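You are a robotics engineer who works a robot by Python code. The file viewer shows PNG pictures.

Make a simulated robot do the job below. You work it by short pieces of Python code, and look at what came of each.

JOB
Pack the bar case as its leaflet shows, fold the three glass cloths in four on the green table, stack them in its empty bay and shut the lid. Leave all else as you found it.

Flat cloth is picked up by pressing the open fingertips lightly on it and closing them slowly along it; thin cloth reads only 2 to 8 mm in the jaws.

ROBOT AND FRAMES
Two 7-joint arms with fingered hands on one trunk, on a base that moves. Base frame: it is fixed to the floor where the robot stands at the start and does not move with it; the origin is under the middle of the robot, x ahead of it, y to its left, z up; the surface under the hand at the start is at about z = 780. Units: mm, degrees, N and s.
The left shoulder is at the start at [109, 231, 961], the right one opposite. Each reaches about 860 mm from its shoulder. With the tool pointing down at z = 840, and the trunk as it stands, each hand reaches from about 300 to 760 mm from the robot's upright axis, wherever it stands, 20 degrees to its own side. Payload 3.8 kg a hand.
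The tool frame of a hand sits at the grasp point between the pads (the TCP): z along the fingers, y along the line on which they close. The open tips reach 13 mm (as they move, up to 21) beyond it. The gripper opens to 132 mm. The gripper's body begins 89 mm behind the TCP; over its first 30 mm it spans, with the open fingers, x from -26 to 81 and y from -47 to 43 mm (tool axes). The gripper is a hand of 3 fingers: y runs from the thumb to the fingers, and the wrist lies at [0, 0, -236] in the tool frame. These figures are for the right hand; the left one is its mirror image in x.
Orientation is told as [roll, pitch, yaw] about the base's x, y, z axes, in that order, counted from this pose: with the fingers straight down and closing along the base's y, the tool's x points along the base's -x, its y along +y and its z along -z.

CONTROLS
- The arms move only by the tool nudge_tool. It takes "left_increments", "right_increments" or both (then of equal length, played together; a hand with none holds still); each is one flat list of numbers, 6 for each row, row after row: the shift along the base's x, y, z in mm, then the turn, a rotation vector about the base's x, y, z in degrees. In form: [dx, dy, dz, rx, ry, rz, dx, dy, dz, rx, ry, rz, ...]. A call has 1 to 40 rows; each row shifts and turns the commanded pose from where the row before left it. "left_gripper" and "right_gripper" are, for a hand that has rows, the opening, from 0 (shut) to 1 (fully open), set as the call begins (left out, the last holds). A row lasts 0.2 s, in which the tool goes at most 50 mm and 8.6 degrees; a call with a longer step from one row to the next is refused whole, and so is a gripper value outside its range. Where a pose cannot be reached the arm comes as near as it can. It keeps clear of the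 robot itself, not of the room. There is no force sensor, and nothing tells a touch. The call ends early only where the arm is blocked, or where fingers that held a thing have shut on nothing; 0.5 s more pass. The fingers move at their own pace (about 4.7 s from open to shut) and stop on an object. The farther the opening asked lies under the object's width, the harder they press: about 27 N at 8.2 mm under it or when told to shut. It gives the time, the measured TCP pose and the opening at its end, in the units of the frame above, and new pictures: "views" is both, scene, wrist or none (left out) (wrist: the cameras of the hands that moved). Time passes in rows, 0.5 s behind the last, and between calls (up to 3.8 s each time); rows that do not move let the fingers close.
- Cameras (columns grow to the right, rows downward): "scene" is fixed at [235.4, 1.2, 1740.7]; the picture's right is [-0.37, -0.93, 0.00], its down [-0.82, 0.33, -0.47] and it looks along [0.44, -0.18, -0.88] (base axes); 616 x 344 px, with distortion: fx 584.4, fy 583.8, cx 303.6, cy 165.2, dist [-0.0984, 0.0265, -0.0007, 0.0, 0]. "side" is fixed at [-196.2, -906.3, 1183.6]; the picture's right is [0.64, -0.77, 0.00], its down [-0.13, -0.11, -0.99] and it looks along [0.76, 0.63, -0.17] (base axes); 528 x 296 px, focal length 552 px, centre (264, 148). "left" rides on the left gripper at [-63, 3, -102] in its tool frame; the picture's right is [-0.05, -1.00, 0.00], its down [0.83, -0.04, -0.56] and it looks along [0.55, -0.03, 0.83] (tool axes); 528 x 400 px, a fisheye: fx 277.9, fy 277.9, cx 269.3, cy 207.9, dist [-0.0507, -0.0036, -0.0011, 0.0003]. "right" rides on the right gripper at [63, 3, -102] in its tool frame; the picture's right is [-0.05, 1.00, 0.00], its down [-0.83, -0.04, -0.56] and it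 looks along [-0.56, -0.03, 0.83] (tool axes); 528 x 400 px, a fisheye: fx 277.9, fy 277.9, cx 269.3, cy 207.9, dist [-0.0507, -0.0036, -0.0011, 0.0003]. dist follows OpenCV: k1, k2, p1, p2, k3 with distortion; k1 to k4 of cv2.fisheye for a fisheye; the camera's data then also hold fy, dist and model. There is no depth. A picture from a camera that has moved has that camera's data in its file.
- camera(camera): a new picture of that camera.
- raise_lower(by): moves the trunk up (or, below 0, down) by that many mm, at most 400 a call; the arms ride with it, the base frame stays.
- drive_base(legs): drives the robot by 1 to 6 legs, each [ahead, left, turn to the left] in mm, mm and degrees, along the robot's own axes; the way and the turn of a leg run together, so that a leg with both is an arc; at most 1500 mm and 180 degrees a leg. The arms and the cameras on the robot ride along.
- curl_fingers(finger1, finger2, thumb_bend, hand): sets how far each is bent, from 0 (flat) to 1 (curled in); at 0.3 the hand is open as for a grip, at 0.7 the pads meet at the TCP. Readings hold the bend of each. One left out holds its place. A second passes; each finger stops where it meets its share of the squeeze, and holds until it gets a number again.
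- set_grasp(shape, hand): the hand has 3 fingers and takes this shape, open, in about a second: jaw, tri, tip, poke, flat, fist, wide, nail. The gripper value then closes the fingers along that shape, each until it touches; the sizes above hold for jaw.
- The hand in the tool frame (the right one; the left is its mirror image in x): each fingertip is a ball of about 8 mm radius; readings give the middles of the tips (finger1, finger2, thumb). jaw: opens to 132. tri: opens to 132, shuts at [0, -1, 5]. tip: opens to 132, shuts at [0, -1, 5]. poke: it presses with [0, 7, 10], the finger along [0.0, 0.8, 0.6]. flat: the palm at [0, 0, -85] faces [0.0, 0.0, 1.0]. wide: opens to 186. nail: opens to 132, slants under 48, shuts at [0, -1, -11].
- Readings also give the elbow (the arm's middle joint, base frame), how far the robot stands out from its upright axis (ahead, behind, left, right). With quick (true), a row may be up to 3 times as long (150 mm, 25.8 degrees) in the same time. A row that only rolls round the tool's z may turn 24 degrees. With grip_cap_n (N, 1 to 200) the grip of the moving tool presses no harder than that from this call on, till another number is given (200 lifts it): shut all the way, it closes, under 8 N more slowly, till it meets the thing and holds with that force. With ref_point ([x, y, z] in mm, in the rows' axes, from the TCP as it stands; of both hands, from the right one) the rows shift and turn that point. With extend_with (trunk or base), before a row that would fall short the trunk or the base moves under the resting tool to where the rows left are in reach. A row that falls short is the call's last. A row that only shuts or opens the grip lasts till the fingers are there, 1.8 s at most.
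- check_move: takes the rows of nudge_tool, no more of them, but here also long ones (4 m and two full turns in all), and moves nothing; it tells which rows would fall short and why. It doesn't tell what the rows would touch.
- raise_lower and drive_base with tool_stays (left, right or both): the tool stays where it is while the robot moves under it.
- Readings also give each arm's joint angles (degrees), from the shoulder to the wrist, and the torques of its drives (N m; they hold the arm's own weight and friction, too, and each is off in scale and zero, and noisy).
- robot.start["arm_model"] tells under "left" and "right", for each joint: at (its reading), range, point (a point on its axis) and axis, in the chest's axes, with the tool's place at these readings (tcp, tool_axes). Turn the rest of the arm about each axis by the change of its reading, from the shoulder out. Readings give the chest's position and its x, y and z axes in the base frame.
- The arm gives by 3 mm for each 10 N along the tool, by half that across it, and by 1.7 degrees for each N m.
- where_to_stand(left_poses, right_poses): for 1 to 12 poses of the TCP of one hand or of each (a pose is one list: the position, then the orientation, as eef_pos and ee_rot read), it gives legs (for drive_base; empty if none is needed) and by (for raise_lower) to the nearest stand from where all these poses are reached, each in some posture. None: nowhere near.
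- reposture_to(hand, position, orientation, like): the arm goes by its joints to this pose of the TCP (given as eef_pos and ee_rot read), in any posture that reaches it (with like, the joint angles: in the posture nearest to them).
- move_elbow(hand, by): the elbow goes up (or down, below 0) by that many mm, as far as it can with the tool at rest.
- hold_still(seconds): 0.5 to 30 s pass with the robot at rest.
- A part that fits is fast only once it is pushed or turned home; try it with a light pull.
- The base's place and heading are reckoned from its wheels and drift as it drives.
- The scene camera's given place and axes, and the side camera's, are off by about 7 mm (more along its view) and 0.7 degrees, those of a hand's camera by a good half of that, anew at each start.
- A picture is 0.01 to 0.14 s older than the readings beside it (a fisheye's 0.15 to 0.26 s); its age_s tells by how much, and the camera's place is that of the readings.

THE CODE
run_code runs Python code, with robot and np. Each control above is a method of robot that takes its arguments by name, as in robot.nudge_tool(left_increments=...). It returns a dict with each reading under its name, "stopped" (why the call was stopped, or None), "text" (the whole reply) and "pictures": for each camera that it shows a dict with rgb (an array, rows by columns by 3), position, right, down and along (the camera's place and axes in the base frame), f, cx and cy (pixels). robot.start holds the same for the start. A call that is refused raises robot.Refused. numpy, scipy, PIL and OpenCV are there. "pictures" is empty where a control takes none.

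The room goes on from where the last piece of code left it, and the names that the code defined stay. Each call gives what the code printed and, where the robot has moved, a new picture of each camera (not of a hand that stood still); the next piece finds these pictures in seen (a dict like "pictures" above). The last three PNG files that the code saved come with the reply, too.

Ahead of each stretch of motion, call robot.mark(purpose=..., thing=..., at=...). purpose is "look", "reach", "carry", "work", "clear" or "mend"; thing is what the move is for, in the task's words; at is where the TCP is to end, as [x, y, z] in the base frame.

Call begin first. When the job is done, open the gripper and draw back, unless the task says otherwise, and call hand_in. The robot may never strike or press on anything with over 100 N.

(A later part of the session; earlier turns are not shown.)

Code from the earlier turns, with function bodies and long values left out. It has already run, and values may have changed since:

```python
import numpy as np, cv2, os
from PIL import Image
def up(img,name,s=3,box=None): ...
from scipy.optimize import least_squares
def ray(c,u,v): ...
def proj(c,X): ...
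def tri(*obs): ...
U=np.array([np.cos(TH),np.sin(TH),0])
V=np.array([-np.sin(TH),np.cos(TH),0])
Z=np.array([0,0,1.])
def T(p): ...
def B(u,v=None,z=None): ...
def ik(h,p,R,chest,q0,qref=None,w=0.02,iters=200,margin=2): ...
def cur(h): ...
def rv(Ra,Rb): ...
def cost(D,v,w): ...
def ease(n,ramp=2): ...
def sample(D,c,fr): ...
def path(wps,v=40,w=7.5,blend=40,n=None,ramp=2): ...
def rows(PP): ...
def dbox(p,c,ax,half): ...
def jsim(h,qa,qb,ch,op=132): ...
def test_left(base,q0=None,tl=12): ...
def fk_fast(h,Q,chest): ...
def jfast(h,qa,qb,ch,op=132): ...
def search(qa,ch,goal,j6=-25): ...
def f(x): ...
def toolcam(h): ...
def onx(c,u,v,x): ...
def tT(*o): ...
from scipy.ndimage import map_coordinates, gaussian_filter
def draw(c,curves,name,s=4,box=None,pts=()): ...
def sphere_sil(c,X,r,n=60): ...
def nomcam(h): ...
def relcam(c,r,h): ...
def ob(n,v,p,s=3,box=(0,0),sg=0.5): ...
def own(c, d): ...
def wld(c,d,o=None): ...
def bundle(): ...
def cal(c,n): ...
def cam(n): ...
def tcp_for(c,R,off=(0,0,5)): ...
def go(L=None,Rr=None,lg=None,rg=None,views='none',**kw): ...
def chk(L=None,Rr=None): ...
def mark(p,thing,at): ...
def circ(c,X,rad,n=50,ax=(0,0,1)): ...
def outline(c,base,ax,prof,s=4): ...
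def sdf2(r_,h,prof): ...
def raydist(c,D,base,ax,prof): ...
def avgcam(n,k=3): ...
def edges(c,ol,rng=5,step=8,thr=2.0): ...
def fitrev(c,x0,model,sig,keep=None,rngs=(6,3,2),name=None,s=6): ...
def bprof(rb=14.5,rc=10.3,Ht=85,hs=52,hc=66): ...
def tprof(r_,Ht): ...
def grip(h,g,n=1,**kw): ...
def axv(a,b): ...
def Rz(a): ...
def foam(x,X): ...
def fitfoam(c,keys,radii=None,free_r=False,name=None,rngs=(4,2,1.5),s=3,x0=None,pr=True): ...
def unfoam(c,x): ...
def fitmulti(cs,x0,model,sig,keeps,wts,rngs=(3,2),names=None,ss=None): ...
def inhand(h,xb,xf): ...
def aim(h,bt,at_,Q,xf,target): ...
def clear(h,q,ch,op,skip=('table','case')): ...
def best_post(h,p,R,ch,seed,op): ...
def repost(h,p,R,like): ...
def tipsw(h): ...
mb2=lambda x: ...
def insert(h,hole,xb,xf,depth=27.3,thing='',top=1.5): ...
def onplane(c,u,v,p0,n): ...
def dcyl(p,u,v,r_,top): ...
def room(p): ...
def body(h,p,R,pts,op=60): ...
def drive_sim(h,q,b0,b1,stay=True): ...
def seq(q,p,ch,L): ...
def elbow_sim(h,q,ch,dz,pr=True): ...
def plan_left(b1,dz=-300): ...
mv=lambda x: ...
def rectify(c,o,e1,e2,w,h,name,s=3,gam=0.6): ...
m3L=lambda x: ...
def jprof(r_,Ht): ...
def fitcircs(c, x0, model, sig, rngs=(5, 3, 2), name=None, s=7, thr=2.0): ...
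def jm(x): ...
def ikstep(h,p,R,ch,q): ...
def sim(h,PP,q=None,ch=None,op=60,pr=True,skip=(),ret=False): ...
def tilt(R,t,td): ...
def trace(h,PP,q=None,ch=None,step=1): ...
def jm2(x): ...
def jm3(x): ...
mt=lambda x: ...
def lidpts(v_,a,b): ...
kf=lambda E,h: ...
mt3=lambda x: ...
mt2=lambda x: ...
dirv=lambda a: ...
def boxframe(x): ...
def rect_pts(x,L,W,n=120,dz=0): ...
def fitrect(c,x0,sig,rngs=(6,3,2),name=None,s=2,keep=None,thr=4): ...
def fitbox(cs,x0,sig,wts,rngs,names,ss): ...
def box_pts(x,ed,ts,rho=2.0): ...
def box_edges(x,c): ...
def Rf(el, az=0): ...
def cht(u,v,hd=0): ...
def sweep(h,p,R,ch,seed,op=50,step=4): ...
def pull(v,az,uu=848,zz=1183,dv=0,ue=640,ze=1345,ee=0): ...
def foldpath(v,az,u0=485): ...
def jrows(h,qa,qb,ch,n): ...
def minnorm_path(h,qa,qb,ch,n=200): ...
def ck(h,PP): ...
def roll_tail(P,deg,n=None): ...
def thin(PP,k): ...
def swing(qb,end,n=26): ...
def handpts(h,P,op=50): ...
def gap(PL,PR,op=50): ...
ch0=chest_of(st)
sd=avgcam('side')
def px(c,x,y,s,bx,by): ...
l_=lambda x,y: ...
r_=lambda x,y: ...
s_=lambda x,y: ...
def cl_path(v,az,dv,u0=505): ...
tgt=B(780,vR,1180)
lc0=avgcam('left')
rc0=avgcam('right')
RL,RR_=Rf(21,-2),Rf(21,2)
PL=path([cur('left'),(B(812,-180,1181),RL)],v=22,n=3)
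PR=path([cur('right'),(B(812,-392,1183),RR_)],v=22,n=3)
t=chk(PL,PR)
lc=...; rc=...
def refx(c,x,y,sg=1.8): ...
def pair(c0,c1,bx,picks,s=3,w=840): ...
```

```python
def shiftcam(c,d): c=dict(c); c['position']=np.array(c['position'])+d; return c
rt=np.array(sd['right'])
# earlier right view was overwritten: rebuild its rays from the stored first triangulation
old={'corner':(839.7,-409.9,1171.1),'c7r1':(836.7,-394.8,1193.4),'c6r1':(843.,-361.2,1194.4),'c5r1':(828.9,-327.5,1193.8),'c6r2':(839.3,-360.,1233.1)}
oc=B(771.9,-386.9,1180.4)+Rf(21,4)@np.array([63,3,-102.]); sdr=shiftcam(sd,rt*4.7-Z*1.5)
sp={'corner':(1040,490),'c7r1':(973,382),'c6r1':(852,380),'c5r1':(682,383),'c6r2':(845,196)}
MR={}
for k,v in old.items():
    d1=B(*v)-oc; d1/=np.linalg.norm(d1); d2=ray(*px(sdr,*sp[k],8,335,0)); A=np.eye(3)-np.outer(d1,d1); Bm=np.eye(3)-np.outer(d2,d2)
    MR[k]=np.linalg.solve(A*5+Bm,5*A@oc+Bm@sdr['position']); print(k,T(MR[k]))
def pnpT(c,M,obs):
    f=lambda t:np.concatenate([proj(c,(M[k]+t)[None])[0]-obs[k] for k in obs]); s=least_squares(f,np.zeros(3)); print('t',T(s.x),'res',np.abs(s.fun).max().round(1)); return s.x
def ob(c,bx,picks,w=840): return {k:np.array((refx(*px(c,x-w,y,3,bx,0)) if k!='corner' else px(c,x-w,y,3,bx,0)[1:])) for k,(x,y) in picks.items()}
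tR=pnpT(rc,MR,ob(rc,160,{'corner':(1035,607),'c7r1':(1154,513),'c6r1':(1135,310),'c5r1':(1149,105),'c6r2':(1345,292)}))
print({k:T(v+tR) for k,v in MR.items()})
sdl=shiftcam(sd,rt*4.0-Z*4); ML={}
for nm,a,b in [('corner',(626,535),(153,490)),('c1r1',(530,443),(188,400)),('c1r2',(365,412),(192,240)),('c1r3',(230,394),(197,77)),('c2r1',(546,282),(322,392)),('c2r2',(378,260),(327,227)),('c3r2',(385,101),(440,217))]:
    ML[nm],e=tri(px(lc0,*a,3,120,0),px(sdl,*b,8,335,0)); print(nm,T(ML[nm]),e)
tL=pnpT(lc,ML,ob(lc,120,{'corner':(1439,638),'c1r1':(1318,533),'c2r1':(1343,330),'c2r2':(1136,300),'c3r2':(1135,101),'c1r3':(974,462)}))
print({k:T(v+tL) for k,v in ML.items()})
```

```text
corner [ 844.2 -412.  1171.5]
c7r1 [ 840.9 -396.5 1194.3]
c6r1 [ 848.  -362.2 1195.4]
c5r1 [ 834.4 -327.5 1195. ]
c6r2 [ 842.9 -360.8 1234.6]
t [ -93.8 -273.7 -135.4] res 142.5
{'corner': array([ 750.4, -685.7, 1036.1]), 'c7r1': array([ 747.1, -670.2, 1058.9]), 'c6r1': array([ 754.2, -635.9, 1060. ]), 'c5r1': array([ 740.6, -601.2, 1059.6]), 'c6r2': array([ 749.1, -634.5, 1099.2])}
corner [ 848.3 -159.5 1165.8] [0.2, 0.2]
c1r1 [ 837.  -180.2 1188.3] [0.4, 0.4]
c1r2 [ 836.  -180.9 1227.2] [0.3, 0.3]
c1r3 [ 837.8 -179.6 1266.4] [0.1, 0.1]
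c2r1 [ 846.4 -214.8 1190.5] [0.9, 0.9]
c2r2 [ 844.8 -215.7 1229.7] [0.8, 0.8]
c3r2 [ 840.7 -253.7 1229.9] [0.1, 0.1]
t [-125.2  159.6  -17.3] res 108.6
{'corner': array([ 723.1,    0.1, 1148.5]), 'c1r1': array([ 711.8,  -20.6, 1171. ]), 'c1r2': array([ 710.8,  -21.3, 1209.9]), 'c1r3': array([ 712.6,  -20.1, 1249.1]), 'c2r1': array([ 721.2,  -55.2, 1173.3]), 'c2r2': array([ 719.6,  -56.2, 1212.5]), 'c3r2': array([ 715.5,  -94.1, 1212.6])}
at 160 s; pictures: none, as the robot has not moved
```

```python
def pnpT(c,M,obs):
    f=lambda t:np.concatenate([np.reshape(proj(c,(M[k]+t)[None]),-1)-obs[k] for k in obs]); s=least_squares(f,np.zeros(3),jac=lambda t:np.array([(f(t+d)-f(t-d))/0.2 for d in np.eye(3)*0.1]).T); print('t',T(s.x),'res',np.abs(s.fun).max().round(1)); return s.x
tR=pnpT(rc,MR,ob(rc,160,{'corner':(1035,607),'c7r1':(1154,513),'c6r1':(1135,310),'c5r1':(1149,105),'c6r2':(1345,292)}))
print({k:T(v+tR) for k,v in MR.items()})
tL=pnpT(lc,ML,ob(lc,120,{'corner':(1439,638),'c1r1':(1318,533),'c2r1':(1343,330),'c2r2':(1136,300),'c3r2':(1135,101),'c1r3':(974,462)}))
print({k:T(v+tL) for k,v in ML.items()})
```

```text
t [0.  7.3 2.5] res 1.3
{'corner': array([ 844.2, -404.8, 1174. ]), 'c7r1': array([ 841. , -389.2, 1196.7]), 'c6r1': array([ 848. , -354.9, 1197.9]), 'c5r1': array([ 834.4, -320.3, 1197.5]), 'c6r2': array([ 842.9, -353.5, 1237. ])}
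t [-0.  -0.2 -1.4] res 0.8
{'corner': array([ 848.3, -159.6, 1164.4]), 'c1r1': array([ 837. , -180.3, 1186.9]), 'c1r2': array([ 835.9, -181. , 1225.7]), 'c1r3': array([ 837.8, -179.8, 1264.9]), 'c2r1': array([ 846.4, -214.9, 1189.1]), 'c2r2': array([ 844.7, -215.9, 1228.3]), 'c3r2': array([ 840.7, -253.9, 1228.4])}
at 160 s; pictures: none, as the robot has not moved
```

```python
gL=B(843.5,-159.6-22,1165+14); gR=B(845,-404.8+22,1174+14)
PL=path([cur('left'),(gL,RL)],v=14,n=3); PR=path([cur('right'),(gR,RR_)],v=14,n=3)
sim('left',PL,op=50,skip=('rail',)); t=chk(PL,PR)
if 'every row' in t:
    mark('reach','yellow glass cloth',gR+Z*10)
    PL=PL+[(gL+Z*5,RL),(gL+Z*10,RL)]; PR=PR+[(gR+Z*5,RR_),(gR+Z*10,RR_)]
    go(PL,PR)
    lc=avgcam('left'); rc=avgcam('right')
    Image.fromarray(cv2.resize(np.hstack([lc['rgb'][40:340,120:420],rc['rgb'][40:340,130:430]]),None,fx=2.8,fy=2.8,interpolation=cv2.INTER_CUBIC)).save('a.png')
```

```text
left 3 rows err 0.0 q [ 102.   25. -100.   86.  -16.  -87.  119.] elb [ 538.   83. 1221.] margin [ 68.  48.  47.  52. 148.  23.  53.] dq 4 {'lid': (30, 'fore', 3)}
every row is in reach
left fingertips at the last pose, as now bent (base frame): [[781.0, -356.0, 1212.0], [787.0, -333.0, 1212.0], [806.0, -350.0, 1149.0]]
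right fingertips at the last pose, as now bent (base frame): [[747.0, -531.0, 1221.0], [743.0, -555.0, 1221.0], [768.0, -547.0, 1159.0]]
t 161.3 stopped None
left T [ 843.9 -181.9 1188. ] rpy [111.0, 0.0, -103.2] w 49.5 q [102.4, 25.4, -99.7, 86.2, -15.4, -87.2, 118.4] elbowT [ 538.3   84.  1226. ]
right T [ 845.3 -382.9 1198.1] rpy [110.9, -0.2, -99.4] w 49.8 q [71.3, 65.8, -69.8, 107.3, -36.4, -61.7, 113.3] elbowT [ 440.8 -621.5 1165. ]
chestT [ 173.8 -151.3 1182.4] bow 7.4 base [157.3, -185.7, -11.2] out [680.0, 280.0, 310.0, 540.0] travel [-480.0, 2.0]
   left off [ 0.4 -0.3 -1. ] [-0.  -0.   0.3]
   right off [ 0.3 -0.1  0.1] [-0.2  0.1  0.1]
at 161 s; pictures: scene, right, left, side, a.png
```

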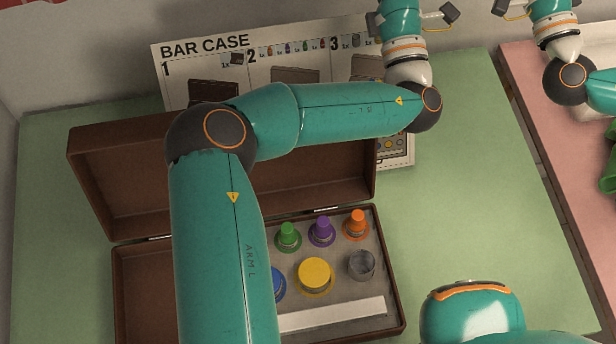

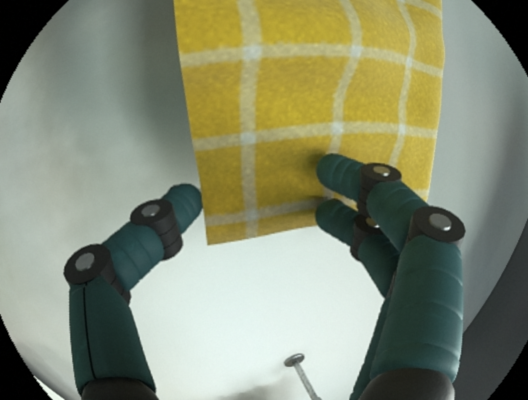

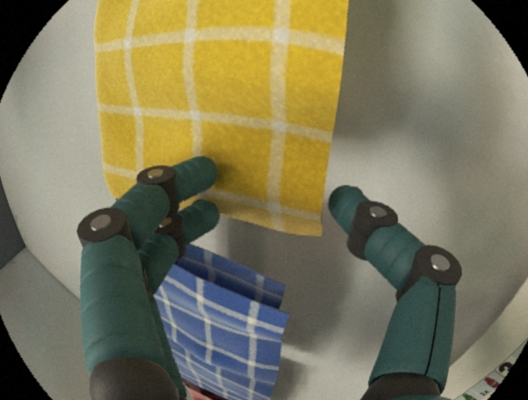

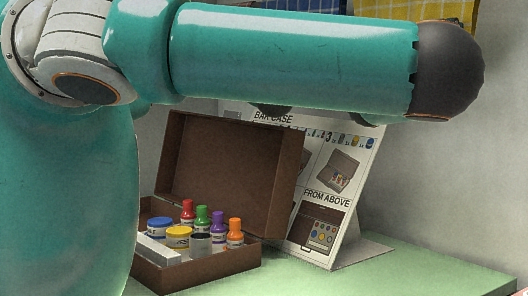

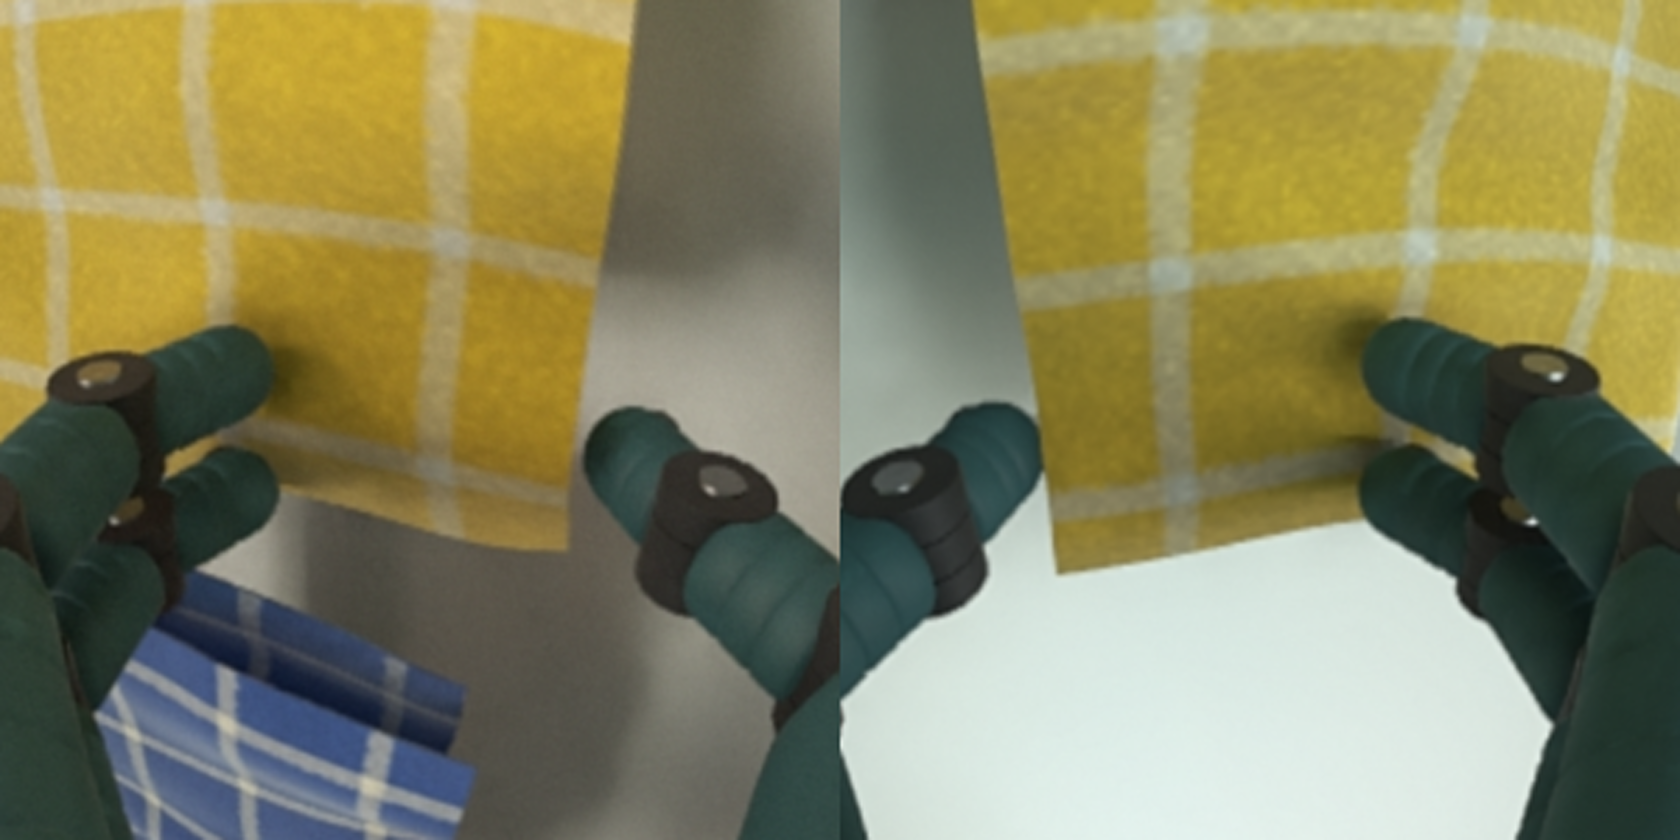

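```python
def onv(c,x,y,v): d=ray(c,x,y); p=np.array(c['position']); return p+d*(v-p@V)/(d@V)
l_=lambda x,y:px(lc,x,y,2.8,120,40); r_=lambda x,y:px(rc,x-840,y,2.8,130,40)
for nm,a,v in [('Lcorner',l_(568,549),-159.6),('c1r1',l_(437,473),-180.3),('c1 hem',l_(566,497),-180.3),('c2r1',l_(447,243),-214.9),('Rcorner',r_(1057,574),-404.8),('c7r1',r_(1181,496),-389.2),('c7hem',r_(1054,512),-389.2),('c6r1',r_(1171,275),-354.9)]: print(nm,T(onv(*a,v)))
print([T(a) for a in tipsw('left')],[T(a) for a in tipsw('right')])
```

```text
Lcorner [ 860.6 -159.6 1164.9]
c1r1 [ 842.7 -180.3 1186.2]
c1 hem [ 845.3 -180.3 1166. ]
c2r1 [ 850.1 -214.9 1190.2]
Rcorner [ 855.9 -404.8 1174.5]
c7r1 [ 846.4 -389.2 1195.7]
c7hem [ 850.8 -389.2 1176.1]
c6r1 [ 849.6 -354.9 1198.4]
[array([ 836.6, -193.8, 1220. ]), array([ 838. , -169.8, 1221.1]), array([ 859.6, -181.7, 1157.8])] [array([ 838. , -370.6, 1230.3]), array([ 839.3, -395. , 1231.3]), array([ 861. , -382.3, 1168.1])]
at 161 s; pictures: none, as the robot has not moved
```

```python
pL,RL_=cur('left'); pR,RR2=cur('right')
PL=[(pL,RL_)]+[(pL+Z*min(i,3)*1.2-U*min(i,6)*0.4,RL_) for i in range(1,10)]; PR=[(pR,RR2)]+[(pR+Z*min(i,3)*0.7-U*min(i,6)*0.4,RR2) for i in range(1,10)]
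r=go(PL,PR,lg=0.0,rg=0.0,grip_cap_n=15); print(r['left_fingertips'],r['right_fingertips'])
lc=avgcam('left'); rc=avgcam('right')
Image.fromarray(cv2.resize(np.hstack([lc['rgb'][40:340,120:420],rc['rgb'][40:340,130:430]]),None,fx=2.8,fy=2.8,interpolation=cv2.INTER_CUBIC)).save('a.png')
```

```text
t 163.7 stopped None
left T [ 841.1 -181.6 1192.9] rpy [111.1, 0.0, -103.2] w 0.0 q [102.8, 25.9, -99.3, 87.1, -15.2, -87.6, 117.9] elbowT [ 537.7   86.  1229.1]
right T [ 842.9 -382.9 1200.8] rpy [110.9, -0.2, -99.4] w 0.0 q [71.3, 66.2, -69.6, 107.9, -36.1, -61.9, 112.9] elbowT [ 440.  -622.7 1166.1]
chestT [ 173.7 -151.3 1182.4] bow 7.4 base [157.3, -185.7, -11.2] out [670.0, 280.0, 310.0, 540.0] travel [-480.0, 2.0]
   left off [-0.4  0.3  1.3] [-0.  -0.1 -0. ]
   right off [-0.  -0.1  0.6] [0. 0. 0.]
[[-12.4, 7.1, 5.5], [12.4, 5.1, 7.0], [0.0, -6.6, 6.1]] [[12.0, 7.6, 4.8], [-11.9, 7.1, 6.9], [-0.7, -7.9, 4.9]]
at 164 s; pictures: scene, right, left, side, a.png
```

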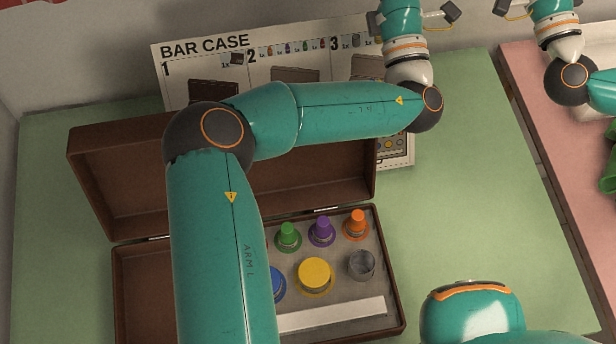

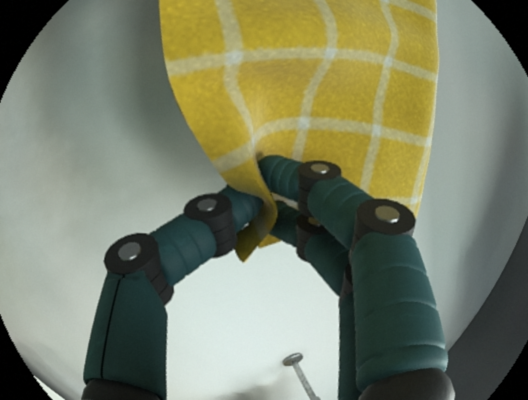

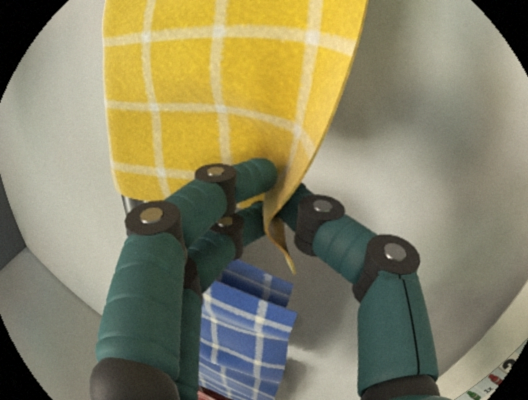

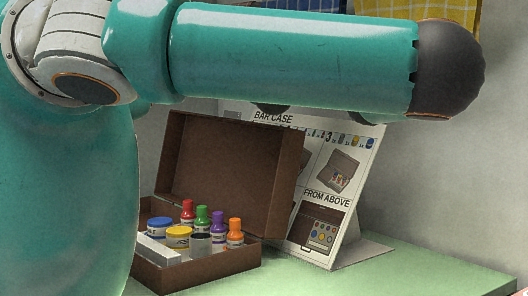

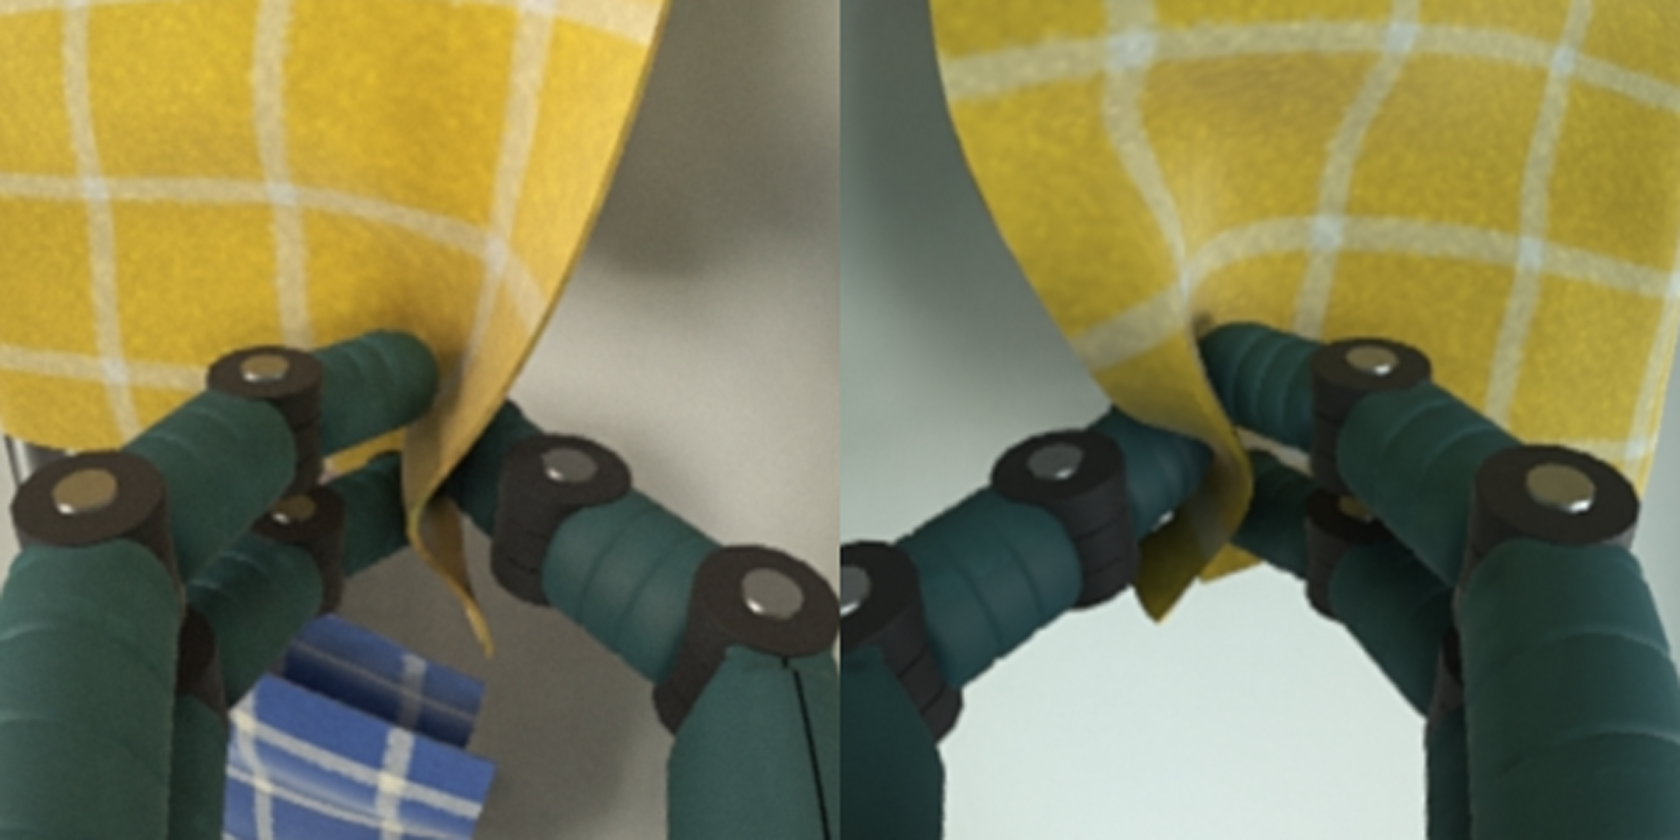

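```python
def pulloff(h,dv,u0=505,zend=1078,dz=0):
    p,R=cur(h); u_,v_,z_=T(p)
    return [(p,R),(B(802,v_,z_+35),Rf(17,0)),(B(738,v_+dv*0.05,1292+dz),Rf(0,0)),(B(650,v_+dv*0.35,1305+dz),Rf(-26,0)),(B(565,v_+dv*0.85,1235+dz),Rf(-58,0)),(B(u0+10,v_+dv,1135+dz),Rf(-84,0)),(B(u0,v_+dv,zend+dz),Rf(-90,0))]
PL=path(pulloff('left',-38,dz=-3),v=34,w=7); n=len(PL)-1; PR=path(pulloff('right',-38,dz=3),v=34,w=7,n=n)
qL1=sim('left',PL,op=2,skip=('rail',)); qR1=sim('right',PR,op=2,skip=('rail',)); print(gap(PL,PR,2)); print([round(np.linalg.norm(a[0]-b[0])) for a,b in zip(PL,PR)])
t=chk(PL,PR)
def sfold(P,u0,zt=797):
    v_=T(P[0])[1]; return [P,(B(u0,v_,1040),Rf(-90,0)),(B(u0+150,v_,900),Rf(-90,0)),(B(u0+80,v_,865),Rf(-90,0)),(B(u0,v_,zt),Rf(-90,0))]
sim('left',path(sfold(PL[-1],490)),qL1,op=2); sim('right',path(sfold(PR[-1],490)),qR1,op=2)
```

```text
left 20 rows err 0.0 q [113.  29. -72. 103. 108. -89.  99.] elb [ 521.   79. 1306.] margin [40. 50. 48. 32. 55. 13. 56.] dq 11 {}
right 20 rows err 0.0 q [ 95.  92. -66. 131. 113. -92.  62.] elb [ 342. -671. 1294.] margin [61. 53. 78.  9. 49. 19. 61.] dq 17 {}
[43 41 38 36 36 36 36 36 36 36 36 36 36 36 36 36 36 36 36 36 36]
[202, 202, 202, 201, 201, 201, 201, 201, 201, 201, 201, 201, 201, 201, 201, 201, 201, 201, 201, 201, 201]
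every row is in reach
left fingertips at the last pose, as now bent (base frame): [[453.0, -328.0, 1069.0], [457.0, -305.0, 1069.0], [446.0, -315.0, 1070.0]]
right fingertips at the last pose, as now bent (base frame): [[418.0, -503.0, 1075.0], [412.0, -526.0, 1075.0], [406.0, -512.0, 1076.0]]
left 12 rows err 0.0 q [ 90.  16. -95. 101.  78. -70. 105.] elb [ 533.   56. 1142.] margin [57. 39. 52. 38. 57. 27. 67.] dq 7 {'table': (2, 'fing', 12)}
right 13 rows err 0.0 q [ 63.  77. -85. 130.  66. -66.  72.] elb [ 383. -666. 1166.] margin [ 76.  54.  62.   9.  52.  24. 100.] dq 6 {'table': (2, 'fing', 13)}
at 164 s; pictures: scene, side
```

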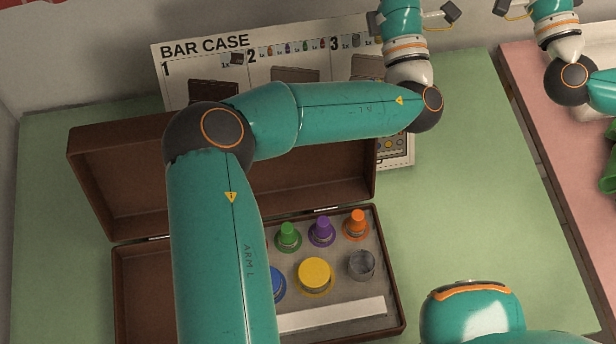

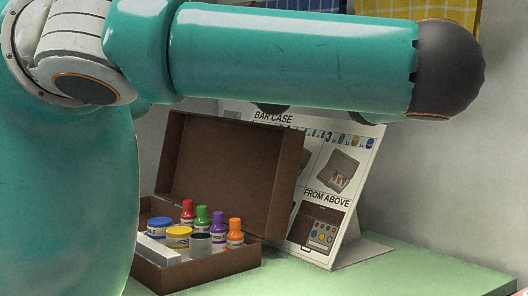

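```python
WL=pulloff('left',-38,dz=-3); WR=pulloff('right',-38,dz=3)
PL=path(WL[:3],v=30,w=7); PR=path(WR[:3],v=30,w=7,n=len(PL)-1)
mark('carry','yellow glass cloth',WR[-1][0]); r=go(PL,PR)
```

```text
t 166.2 stopped None
left T [ 737.9 -183.3 1288.5] rpy [89.6, -0.1, -101.7] w 0.0 q [115.8, 35.7, -79.7, 111.0, 21.7, -97.2, 99.0] elbowT [ 513.4  114.8 1324.8]
right T [ 738.  -384.9 1295.3] rpy [90.2, 0.2, -101.5] w 0.0 q [89.7, 84.3, -60.9, 133.4, 20.0, -71.2, 88.1] elbowT [ 379.6 -657.4 1274. ]
chestT [ 173.7 -151.4 1182.5] bow 7.4 base [157.3, -185.7, -11.2] out [570.0, 280.0, 320.0, 570.0] travel [-480.0, 2.0]
   left off [-0.1  0.2 -0.5] [-0.   0.4 -0.2]
   right off [-0.  -0.1  0.3] [ 0.2 -0.2 -0. ]
at 166 s; pictures: scene, right, left, side
```

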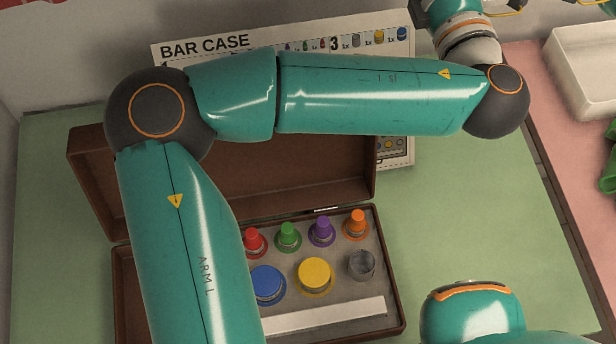

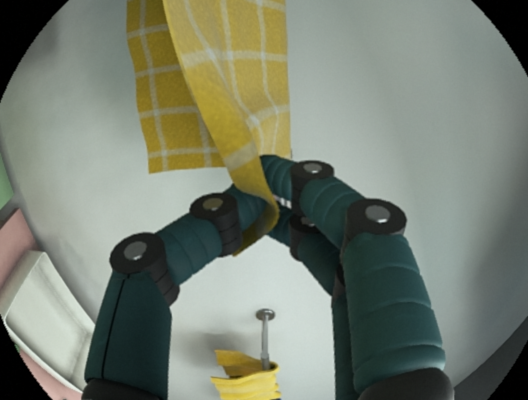

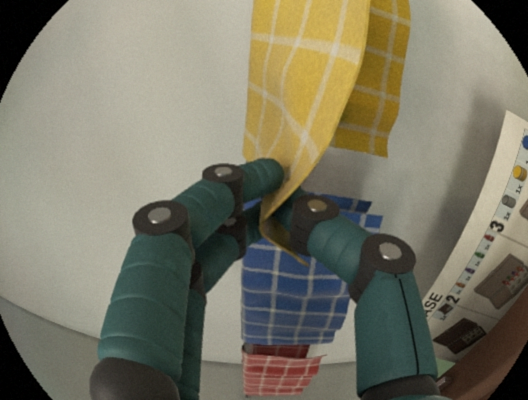

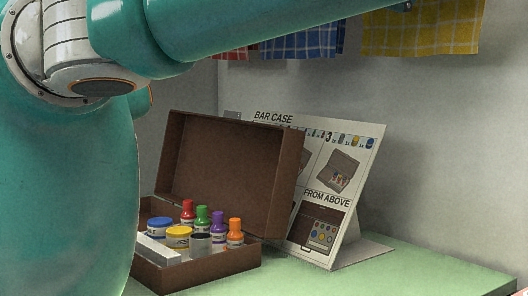

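```python
PL=path([cur('left')]+WL[3:],v=32,w=6.5); PR=path([cur('right')]+WR[3:],v=32,w=6.5,n=len(PL)-1)
t=chk(PL,PR)
if 'every row' in t: r=go(PL,PR)
```

```text
every row is in reach
left fingertips at the last pose, as now bent (base frame): [[453.0, -328.0, 1069.0], [457.0, -305.0, 1069.0], [447.0, -315.0, 1070.0]]
right fingertips at the last pose, as now bent (base frame): [[418.0, -503.0, 1075.0], [413.0, -526.0, 1075.0], [406.0, -512.0, 1076.0]]
t 171.1 stopped None
left T [ 504.8 -219.9 1075.6] rpy [0.0, 0.1, -101.4] w 0.0 q [110.5, 27.3, -68.5, 102.7, 106.0, -93.0, 99.9] elbowT [ 526.9   77.4 1289. ]
right T [ 504.9 -421.2 1081.1] rpy [0.0, 0.2, -101.6] w 0.0 q [93.7, 92.0, -63.8, 130.8, 113.2, -92.6, 62.3] elbowT [ 341.7 -671.4 1291.1]
chestT [ 174.  -151.4 1182.2] bow 7.5 base [157.3, -185.7, -11.2] out [400.0, 280.0, 310.0, 590.0] travel [-480.0, 2.0]
   left off [-0.2 -0.3  0.6] [ 0.1 -0.   0.1]
   right off [-0.1 -0.2  0.1] [ 0.2 -0.  -0.1]
at 171 s; pictures: scene, right, left, side
```

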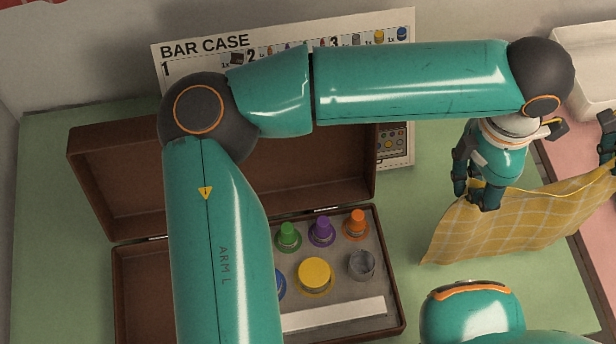

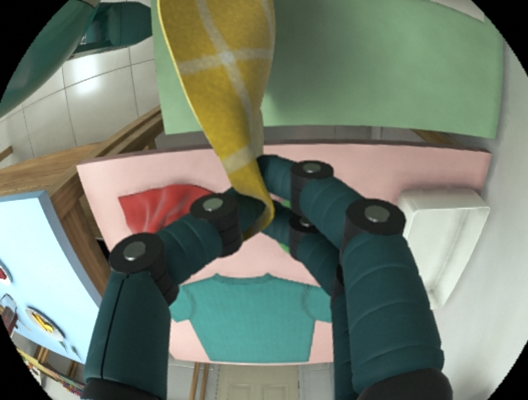

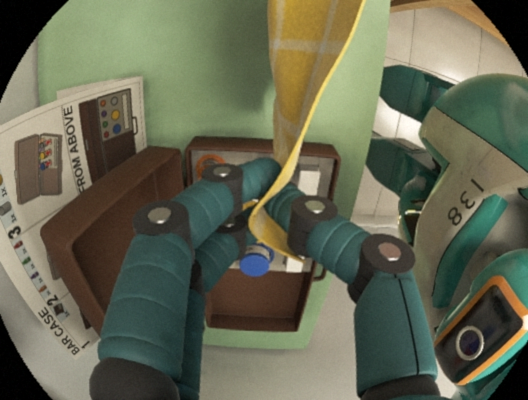

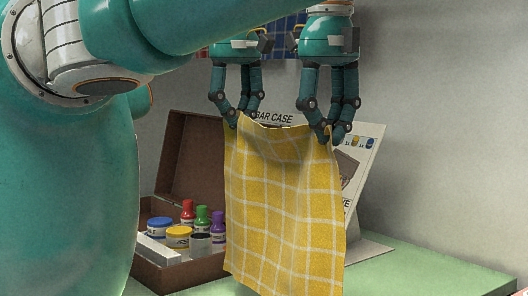

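```python
sc=avgcam('scene'); sd=avgcam('side')
up(sc['rgb'],'a.png',6,(400,120,616,290)); up(sd['rgb'],'b.png',5,(195,80,385,296))
```

```text
at 174 s; pictures: a.png, b.png
```

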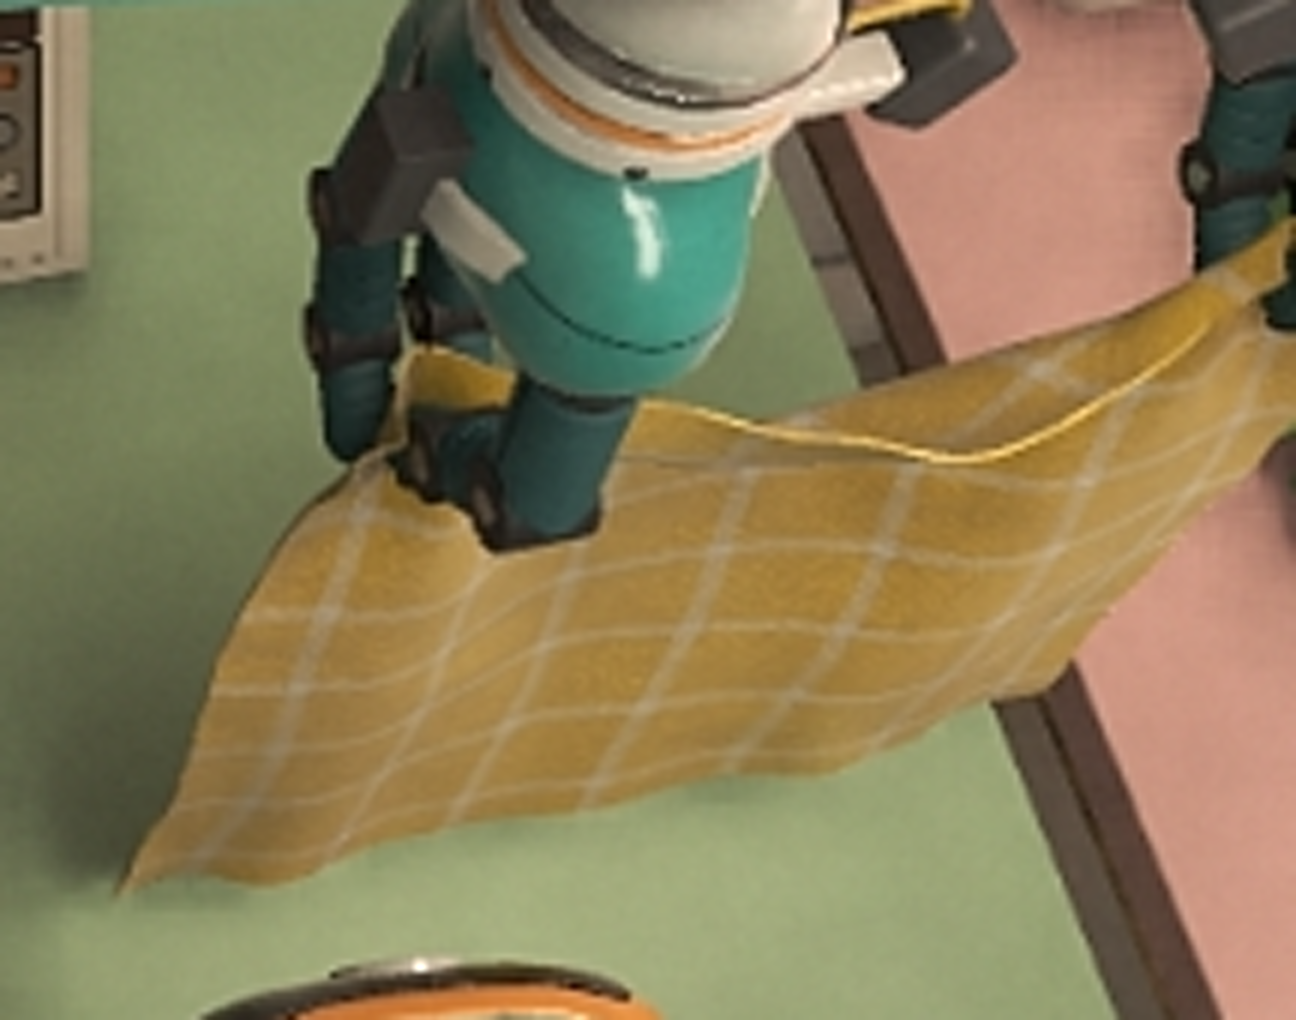

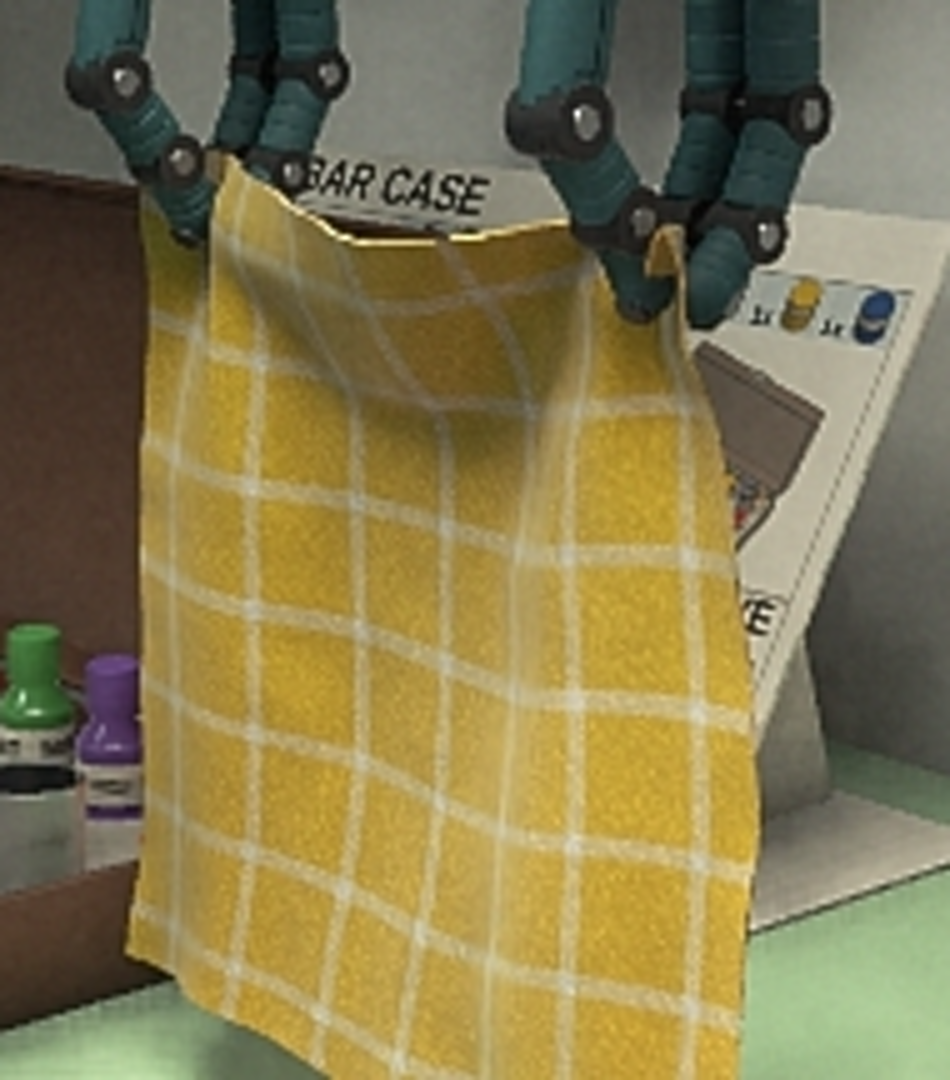

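```python
a_=lambda x,y:px(sc,x,y,6,400,120); b_=lambda x,y:px(sd,x,y,5,195,80)
for nm,a,b in [('BL corner',(115,900),(128,955)),('c1 hem',(190,880),(177,975)),('c2 hem',(325,868),(228,1017)),('c3 hem',(440,828),(317,1063)),('c3r7',(465,805),(325,1020)),('c4r7',(597,785),(400,1068)),('c4r4',(690,630),(448,665)),('c3r4',(550,640),(360,632)),('c5r4',(838,632),(517,693))]:
    X,e=tri(a_(*a),b_(*b)); print(nm,T(X),e)
tp=tipsw('right')+tipsw('left'); draw(sd,[sphere_sil(sd,a,8) for a in tp],'b.png',9,(205,85,370,160)); draw(sc,[sphere_sil(sc,a,8) for a in tp],'a.png',8,(440,130,616,220))
```

```text
BL corner [ 486.8 -191.8  820. ] [0.0, 0.0]
c1 hem [ 489.7 -214.5  818.9] [1.1, 1.1]
c2 hem [ 484.7 -251.8  818.5] [0.1, 0.1]
c3 hem [ 491.4 -288.9  813.6] [0.3, 0.3]
c3r7 [ 492.  -292.3  828.9] [0.3, 0.3]
c4r7 [ 490.5 -331.   827.2] [0.1, 0.1]
c4r4 [ 500.2 -326.3  944.6] [10.4, 10.4]
c3r4 [ 501.2 -287.4  947.6] [7.7, 7.7]
c5r4 [ 492.8 -363.5  945.5] [11.4, 11.4]
at 174 s; pictures: b.png, a.png
```

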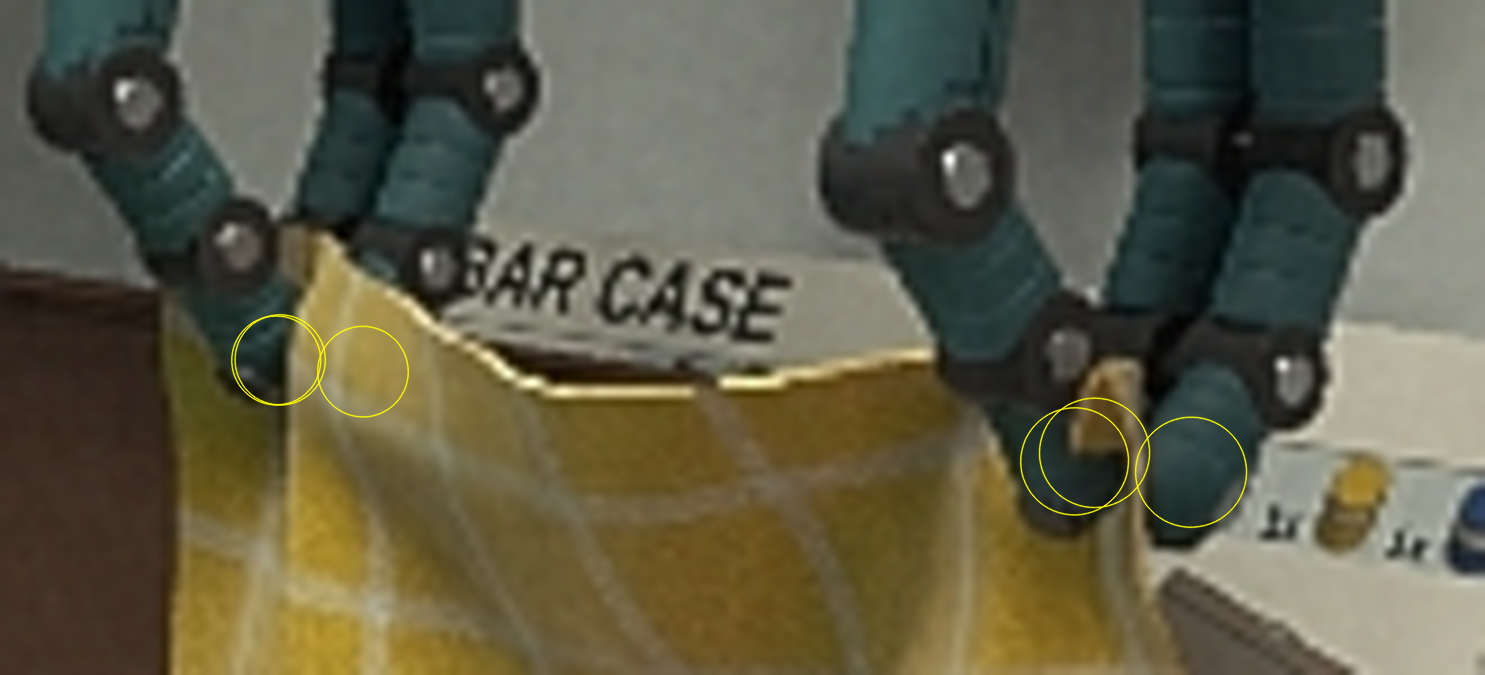

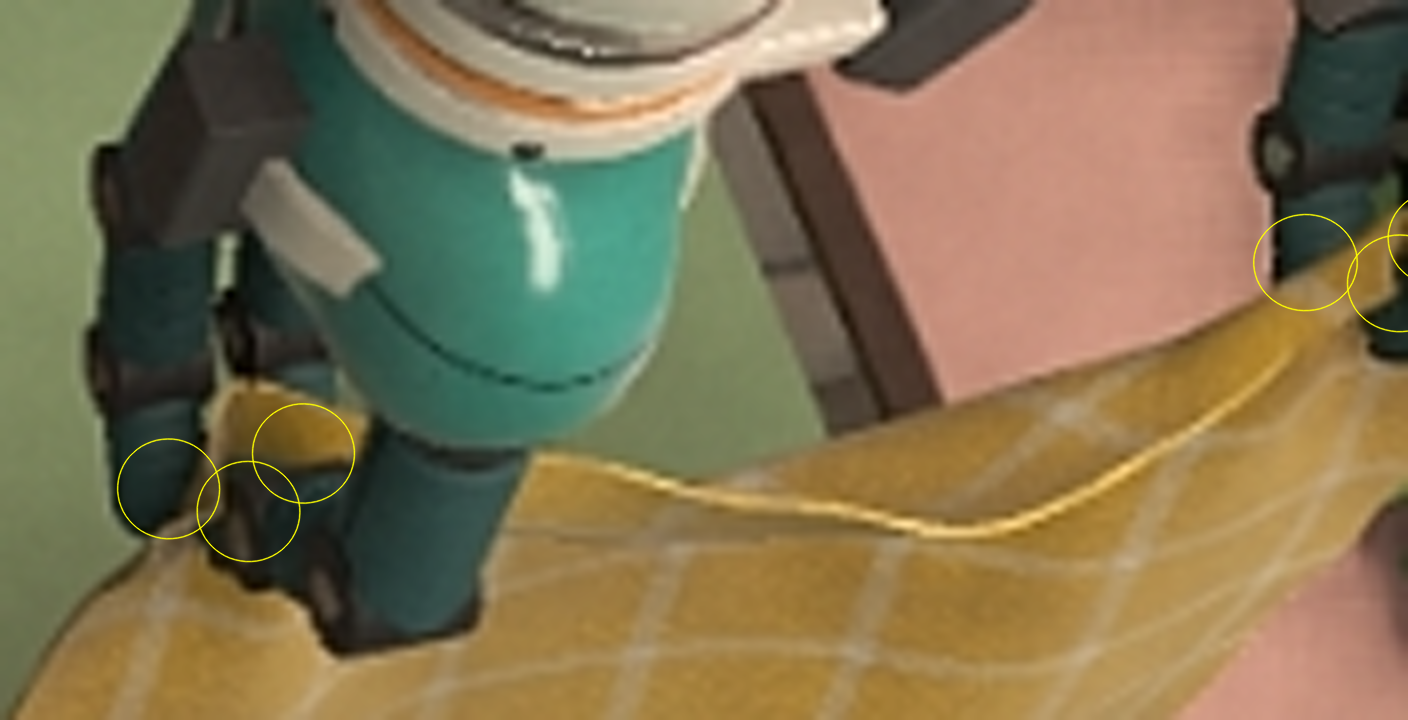

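```python
vl,vr,dzr=-200,-421,2.5
def leg1(h,v,dz): p,R=cur(h); return [(p,R),(B(505,v,1052+dz),Rf(-90),10),(B(530,v,1030+dz),Rf(-90),10),(B(652,v,900+dz),Rf(-88))]
PL=path(leg1('left',vl,0),v=17); PR=path(leg1('right',vr,dzr),v=17,n=len(PL)-1)
sim('left',PL,op=2); sim('right',PR,op=2); t=chk(PL,PR)
if 'every row' in t:
    mark('work','yellow glass cloth',PR[-1][0]); r=go(PL,PR)
```

```text
left 17 rows err 0.0 q [ 94.  22. -82.  78.  88. -80.  75.] elb [ 539.   76. 1183.] margin [60. 45. 65. 37. 58. 22. 72.] dq 3 {'lid': (12, 'block', 17)}
right 17 rows err 0.0 q [ 78.  70. -76. 103.  88. -77.  51.] elb [ 436. -628. 1199.] margin [ 77.  55.  71.  12.  52.  23. 109.] dq 3 {}
every row is in reach
left fingertips at the last pose, as now bent (base frame): [[603.0, -339.0, 894.0], [606.0, -315.0, 893.0], [596.0, -325.0, 895.0]]
right fingertips at the last pose, as now bent (base frame): [[563.0, -532.0, 896.0], [558.0, -556.0, 896.0], [552.0, -542.0, 898.0]]
t 178.3 stopped None
left T [ 652.2 -202.1  899.9] rpy [1.9, -0.4, -101.6] w 0.0 q [94.5, 21.9, -81.4, 78.2, 88.1, -80.2, 75.1] elbowT [ 538.7   75.9 1182. ]
right T [ 652.7 -418.2  902.5] rpy [2.0, 0.1, -101.4] w 0.0 q [79.6, 69.8, -77.5, 103.3, 88.6, -76.3, 51.2] elbowT [ 438.5 -625.  1203. ]
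chestT [ 174.  -151.2 1181.9] bow 7.6 base [157.3, -185.7, -11.2] out [510.0, 280.0, 310.0, 550.0] travel [-480.0, 2.0]
   left off [ 0.2 -2.1 -0.1] [-0.4  0.2 -0.1]
   right off [0.7 2.8 0. ] [ 0.1 -0.   0.1]
at 178 s; pictures: scene, right, left, side
```

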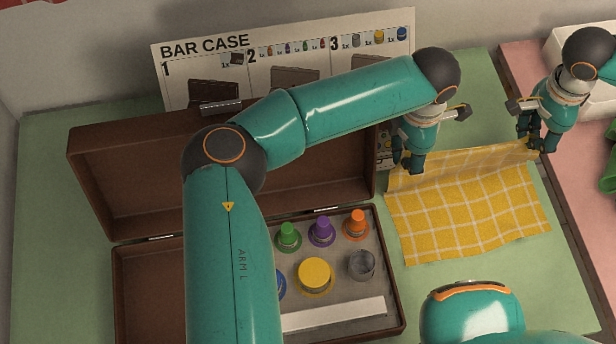

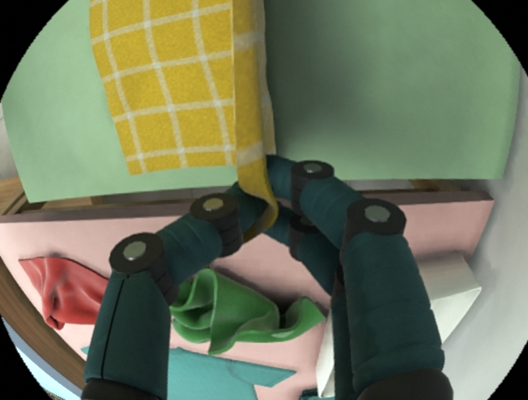

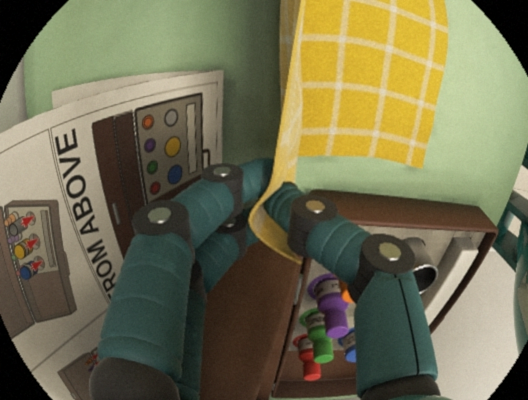

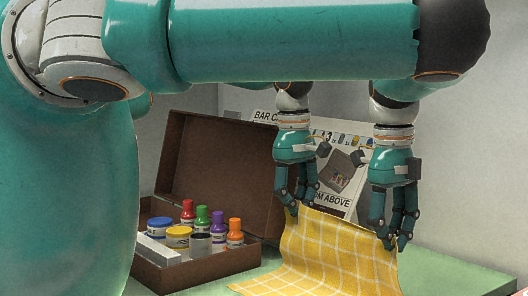

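```python
from PIL import ImageDraw
def topview(c,u0,u1,v0,v1,z,s=3.0,grid=20,pts=()):
    vv=np.arange(v1,v0,-1/s); uu=np.arange(u1,u0,-1/s); Vg,Ug=np.meshgrid(vv,uu)
    P=Ug.reshape(-1,1)*U+Vg.reshape(-1,1)*V+Z*z; q=proj(c,P).reshape(len(uu),len(vv),2).astype(np.float32)
    im=Image.fromarray(cv2.remap(c['rgb'],q[...,0],q[...,1],cv2.INTER_CUBIC)); d=ImageDraw.Draw(im)
    for u in range(int(np.ceil(u0/grid))*grid,int(u1),grid):
        y=(u1-u)*s; d.text((2,y-5),str(u),fill=(255,255,255))
        for v in range(int(np.ceil(v0/grid))*grid,int(v1),grid):
            x=(v1-v)*s; d.line([x-2,y,x+2,y],fill=(0,0,0)); d.line([x,y-2,x,y+2],fill=(0,0,0))
    for v in range(int(np.ceil(v0/grid))*grid,int(v1),grid): d.text(((v1-v)*s-12,2),str(v),fill=(255,255,255))
    for (u,v) in pts: x,y=(v1-v)*s,(u1-u)*s; d.ellipse([x-4,y-4,x+4,y+4],outline=(255,0,0))
    return im
sc=avgcam('scene'); sd=avgcam('side'); lc=avgcam('left'); rc=avgcam('right')
topview(sc,440,700,-500,-130,783.5,3.5).save('a.png'); up(sd['rgb'],'b.png',5,(215,170,425,296))
Image.fromarray(np.hstack([np.array(topview(lc,440,680,-300,-140,783.5,3.5)),np.array(topview(rc,440,680,-500,-340,783.5,3.5))])).save('c.png')
```

```text
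at 181 s; pictures: a.png, b.png, c.png
```

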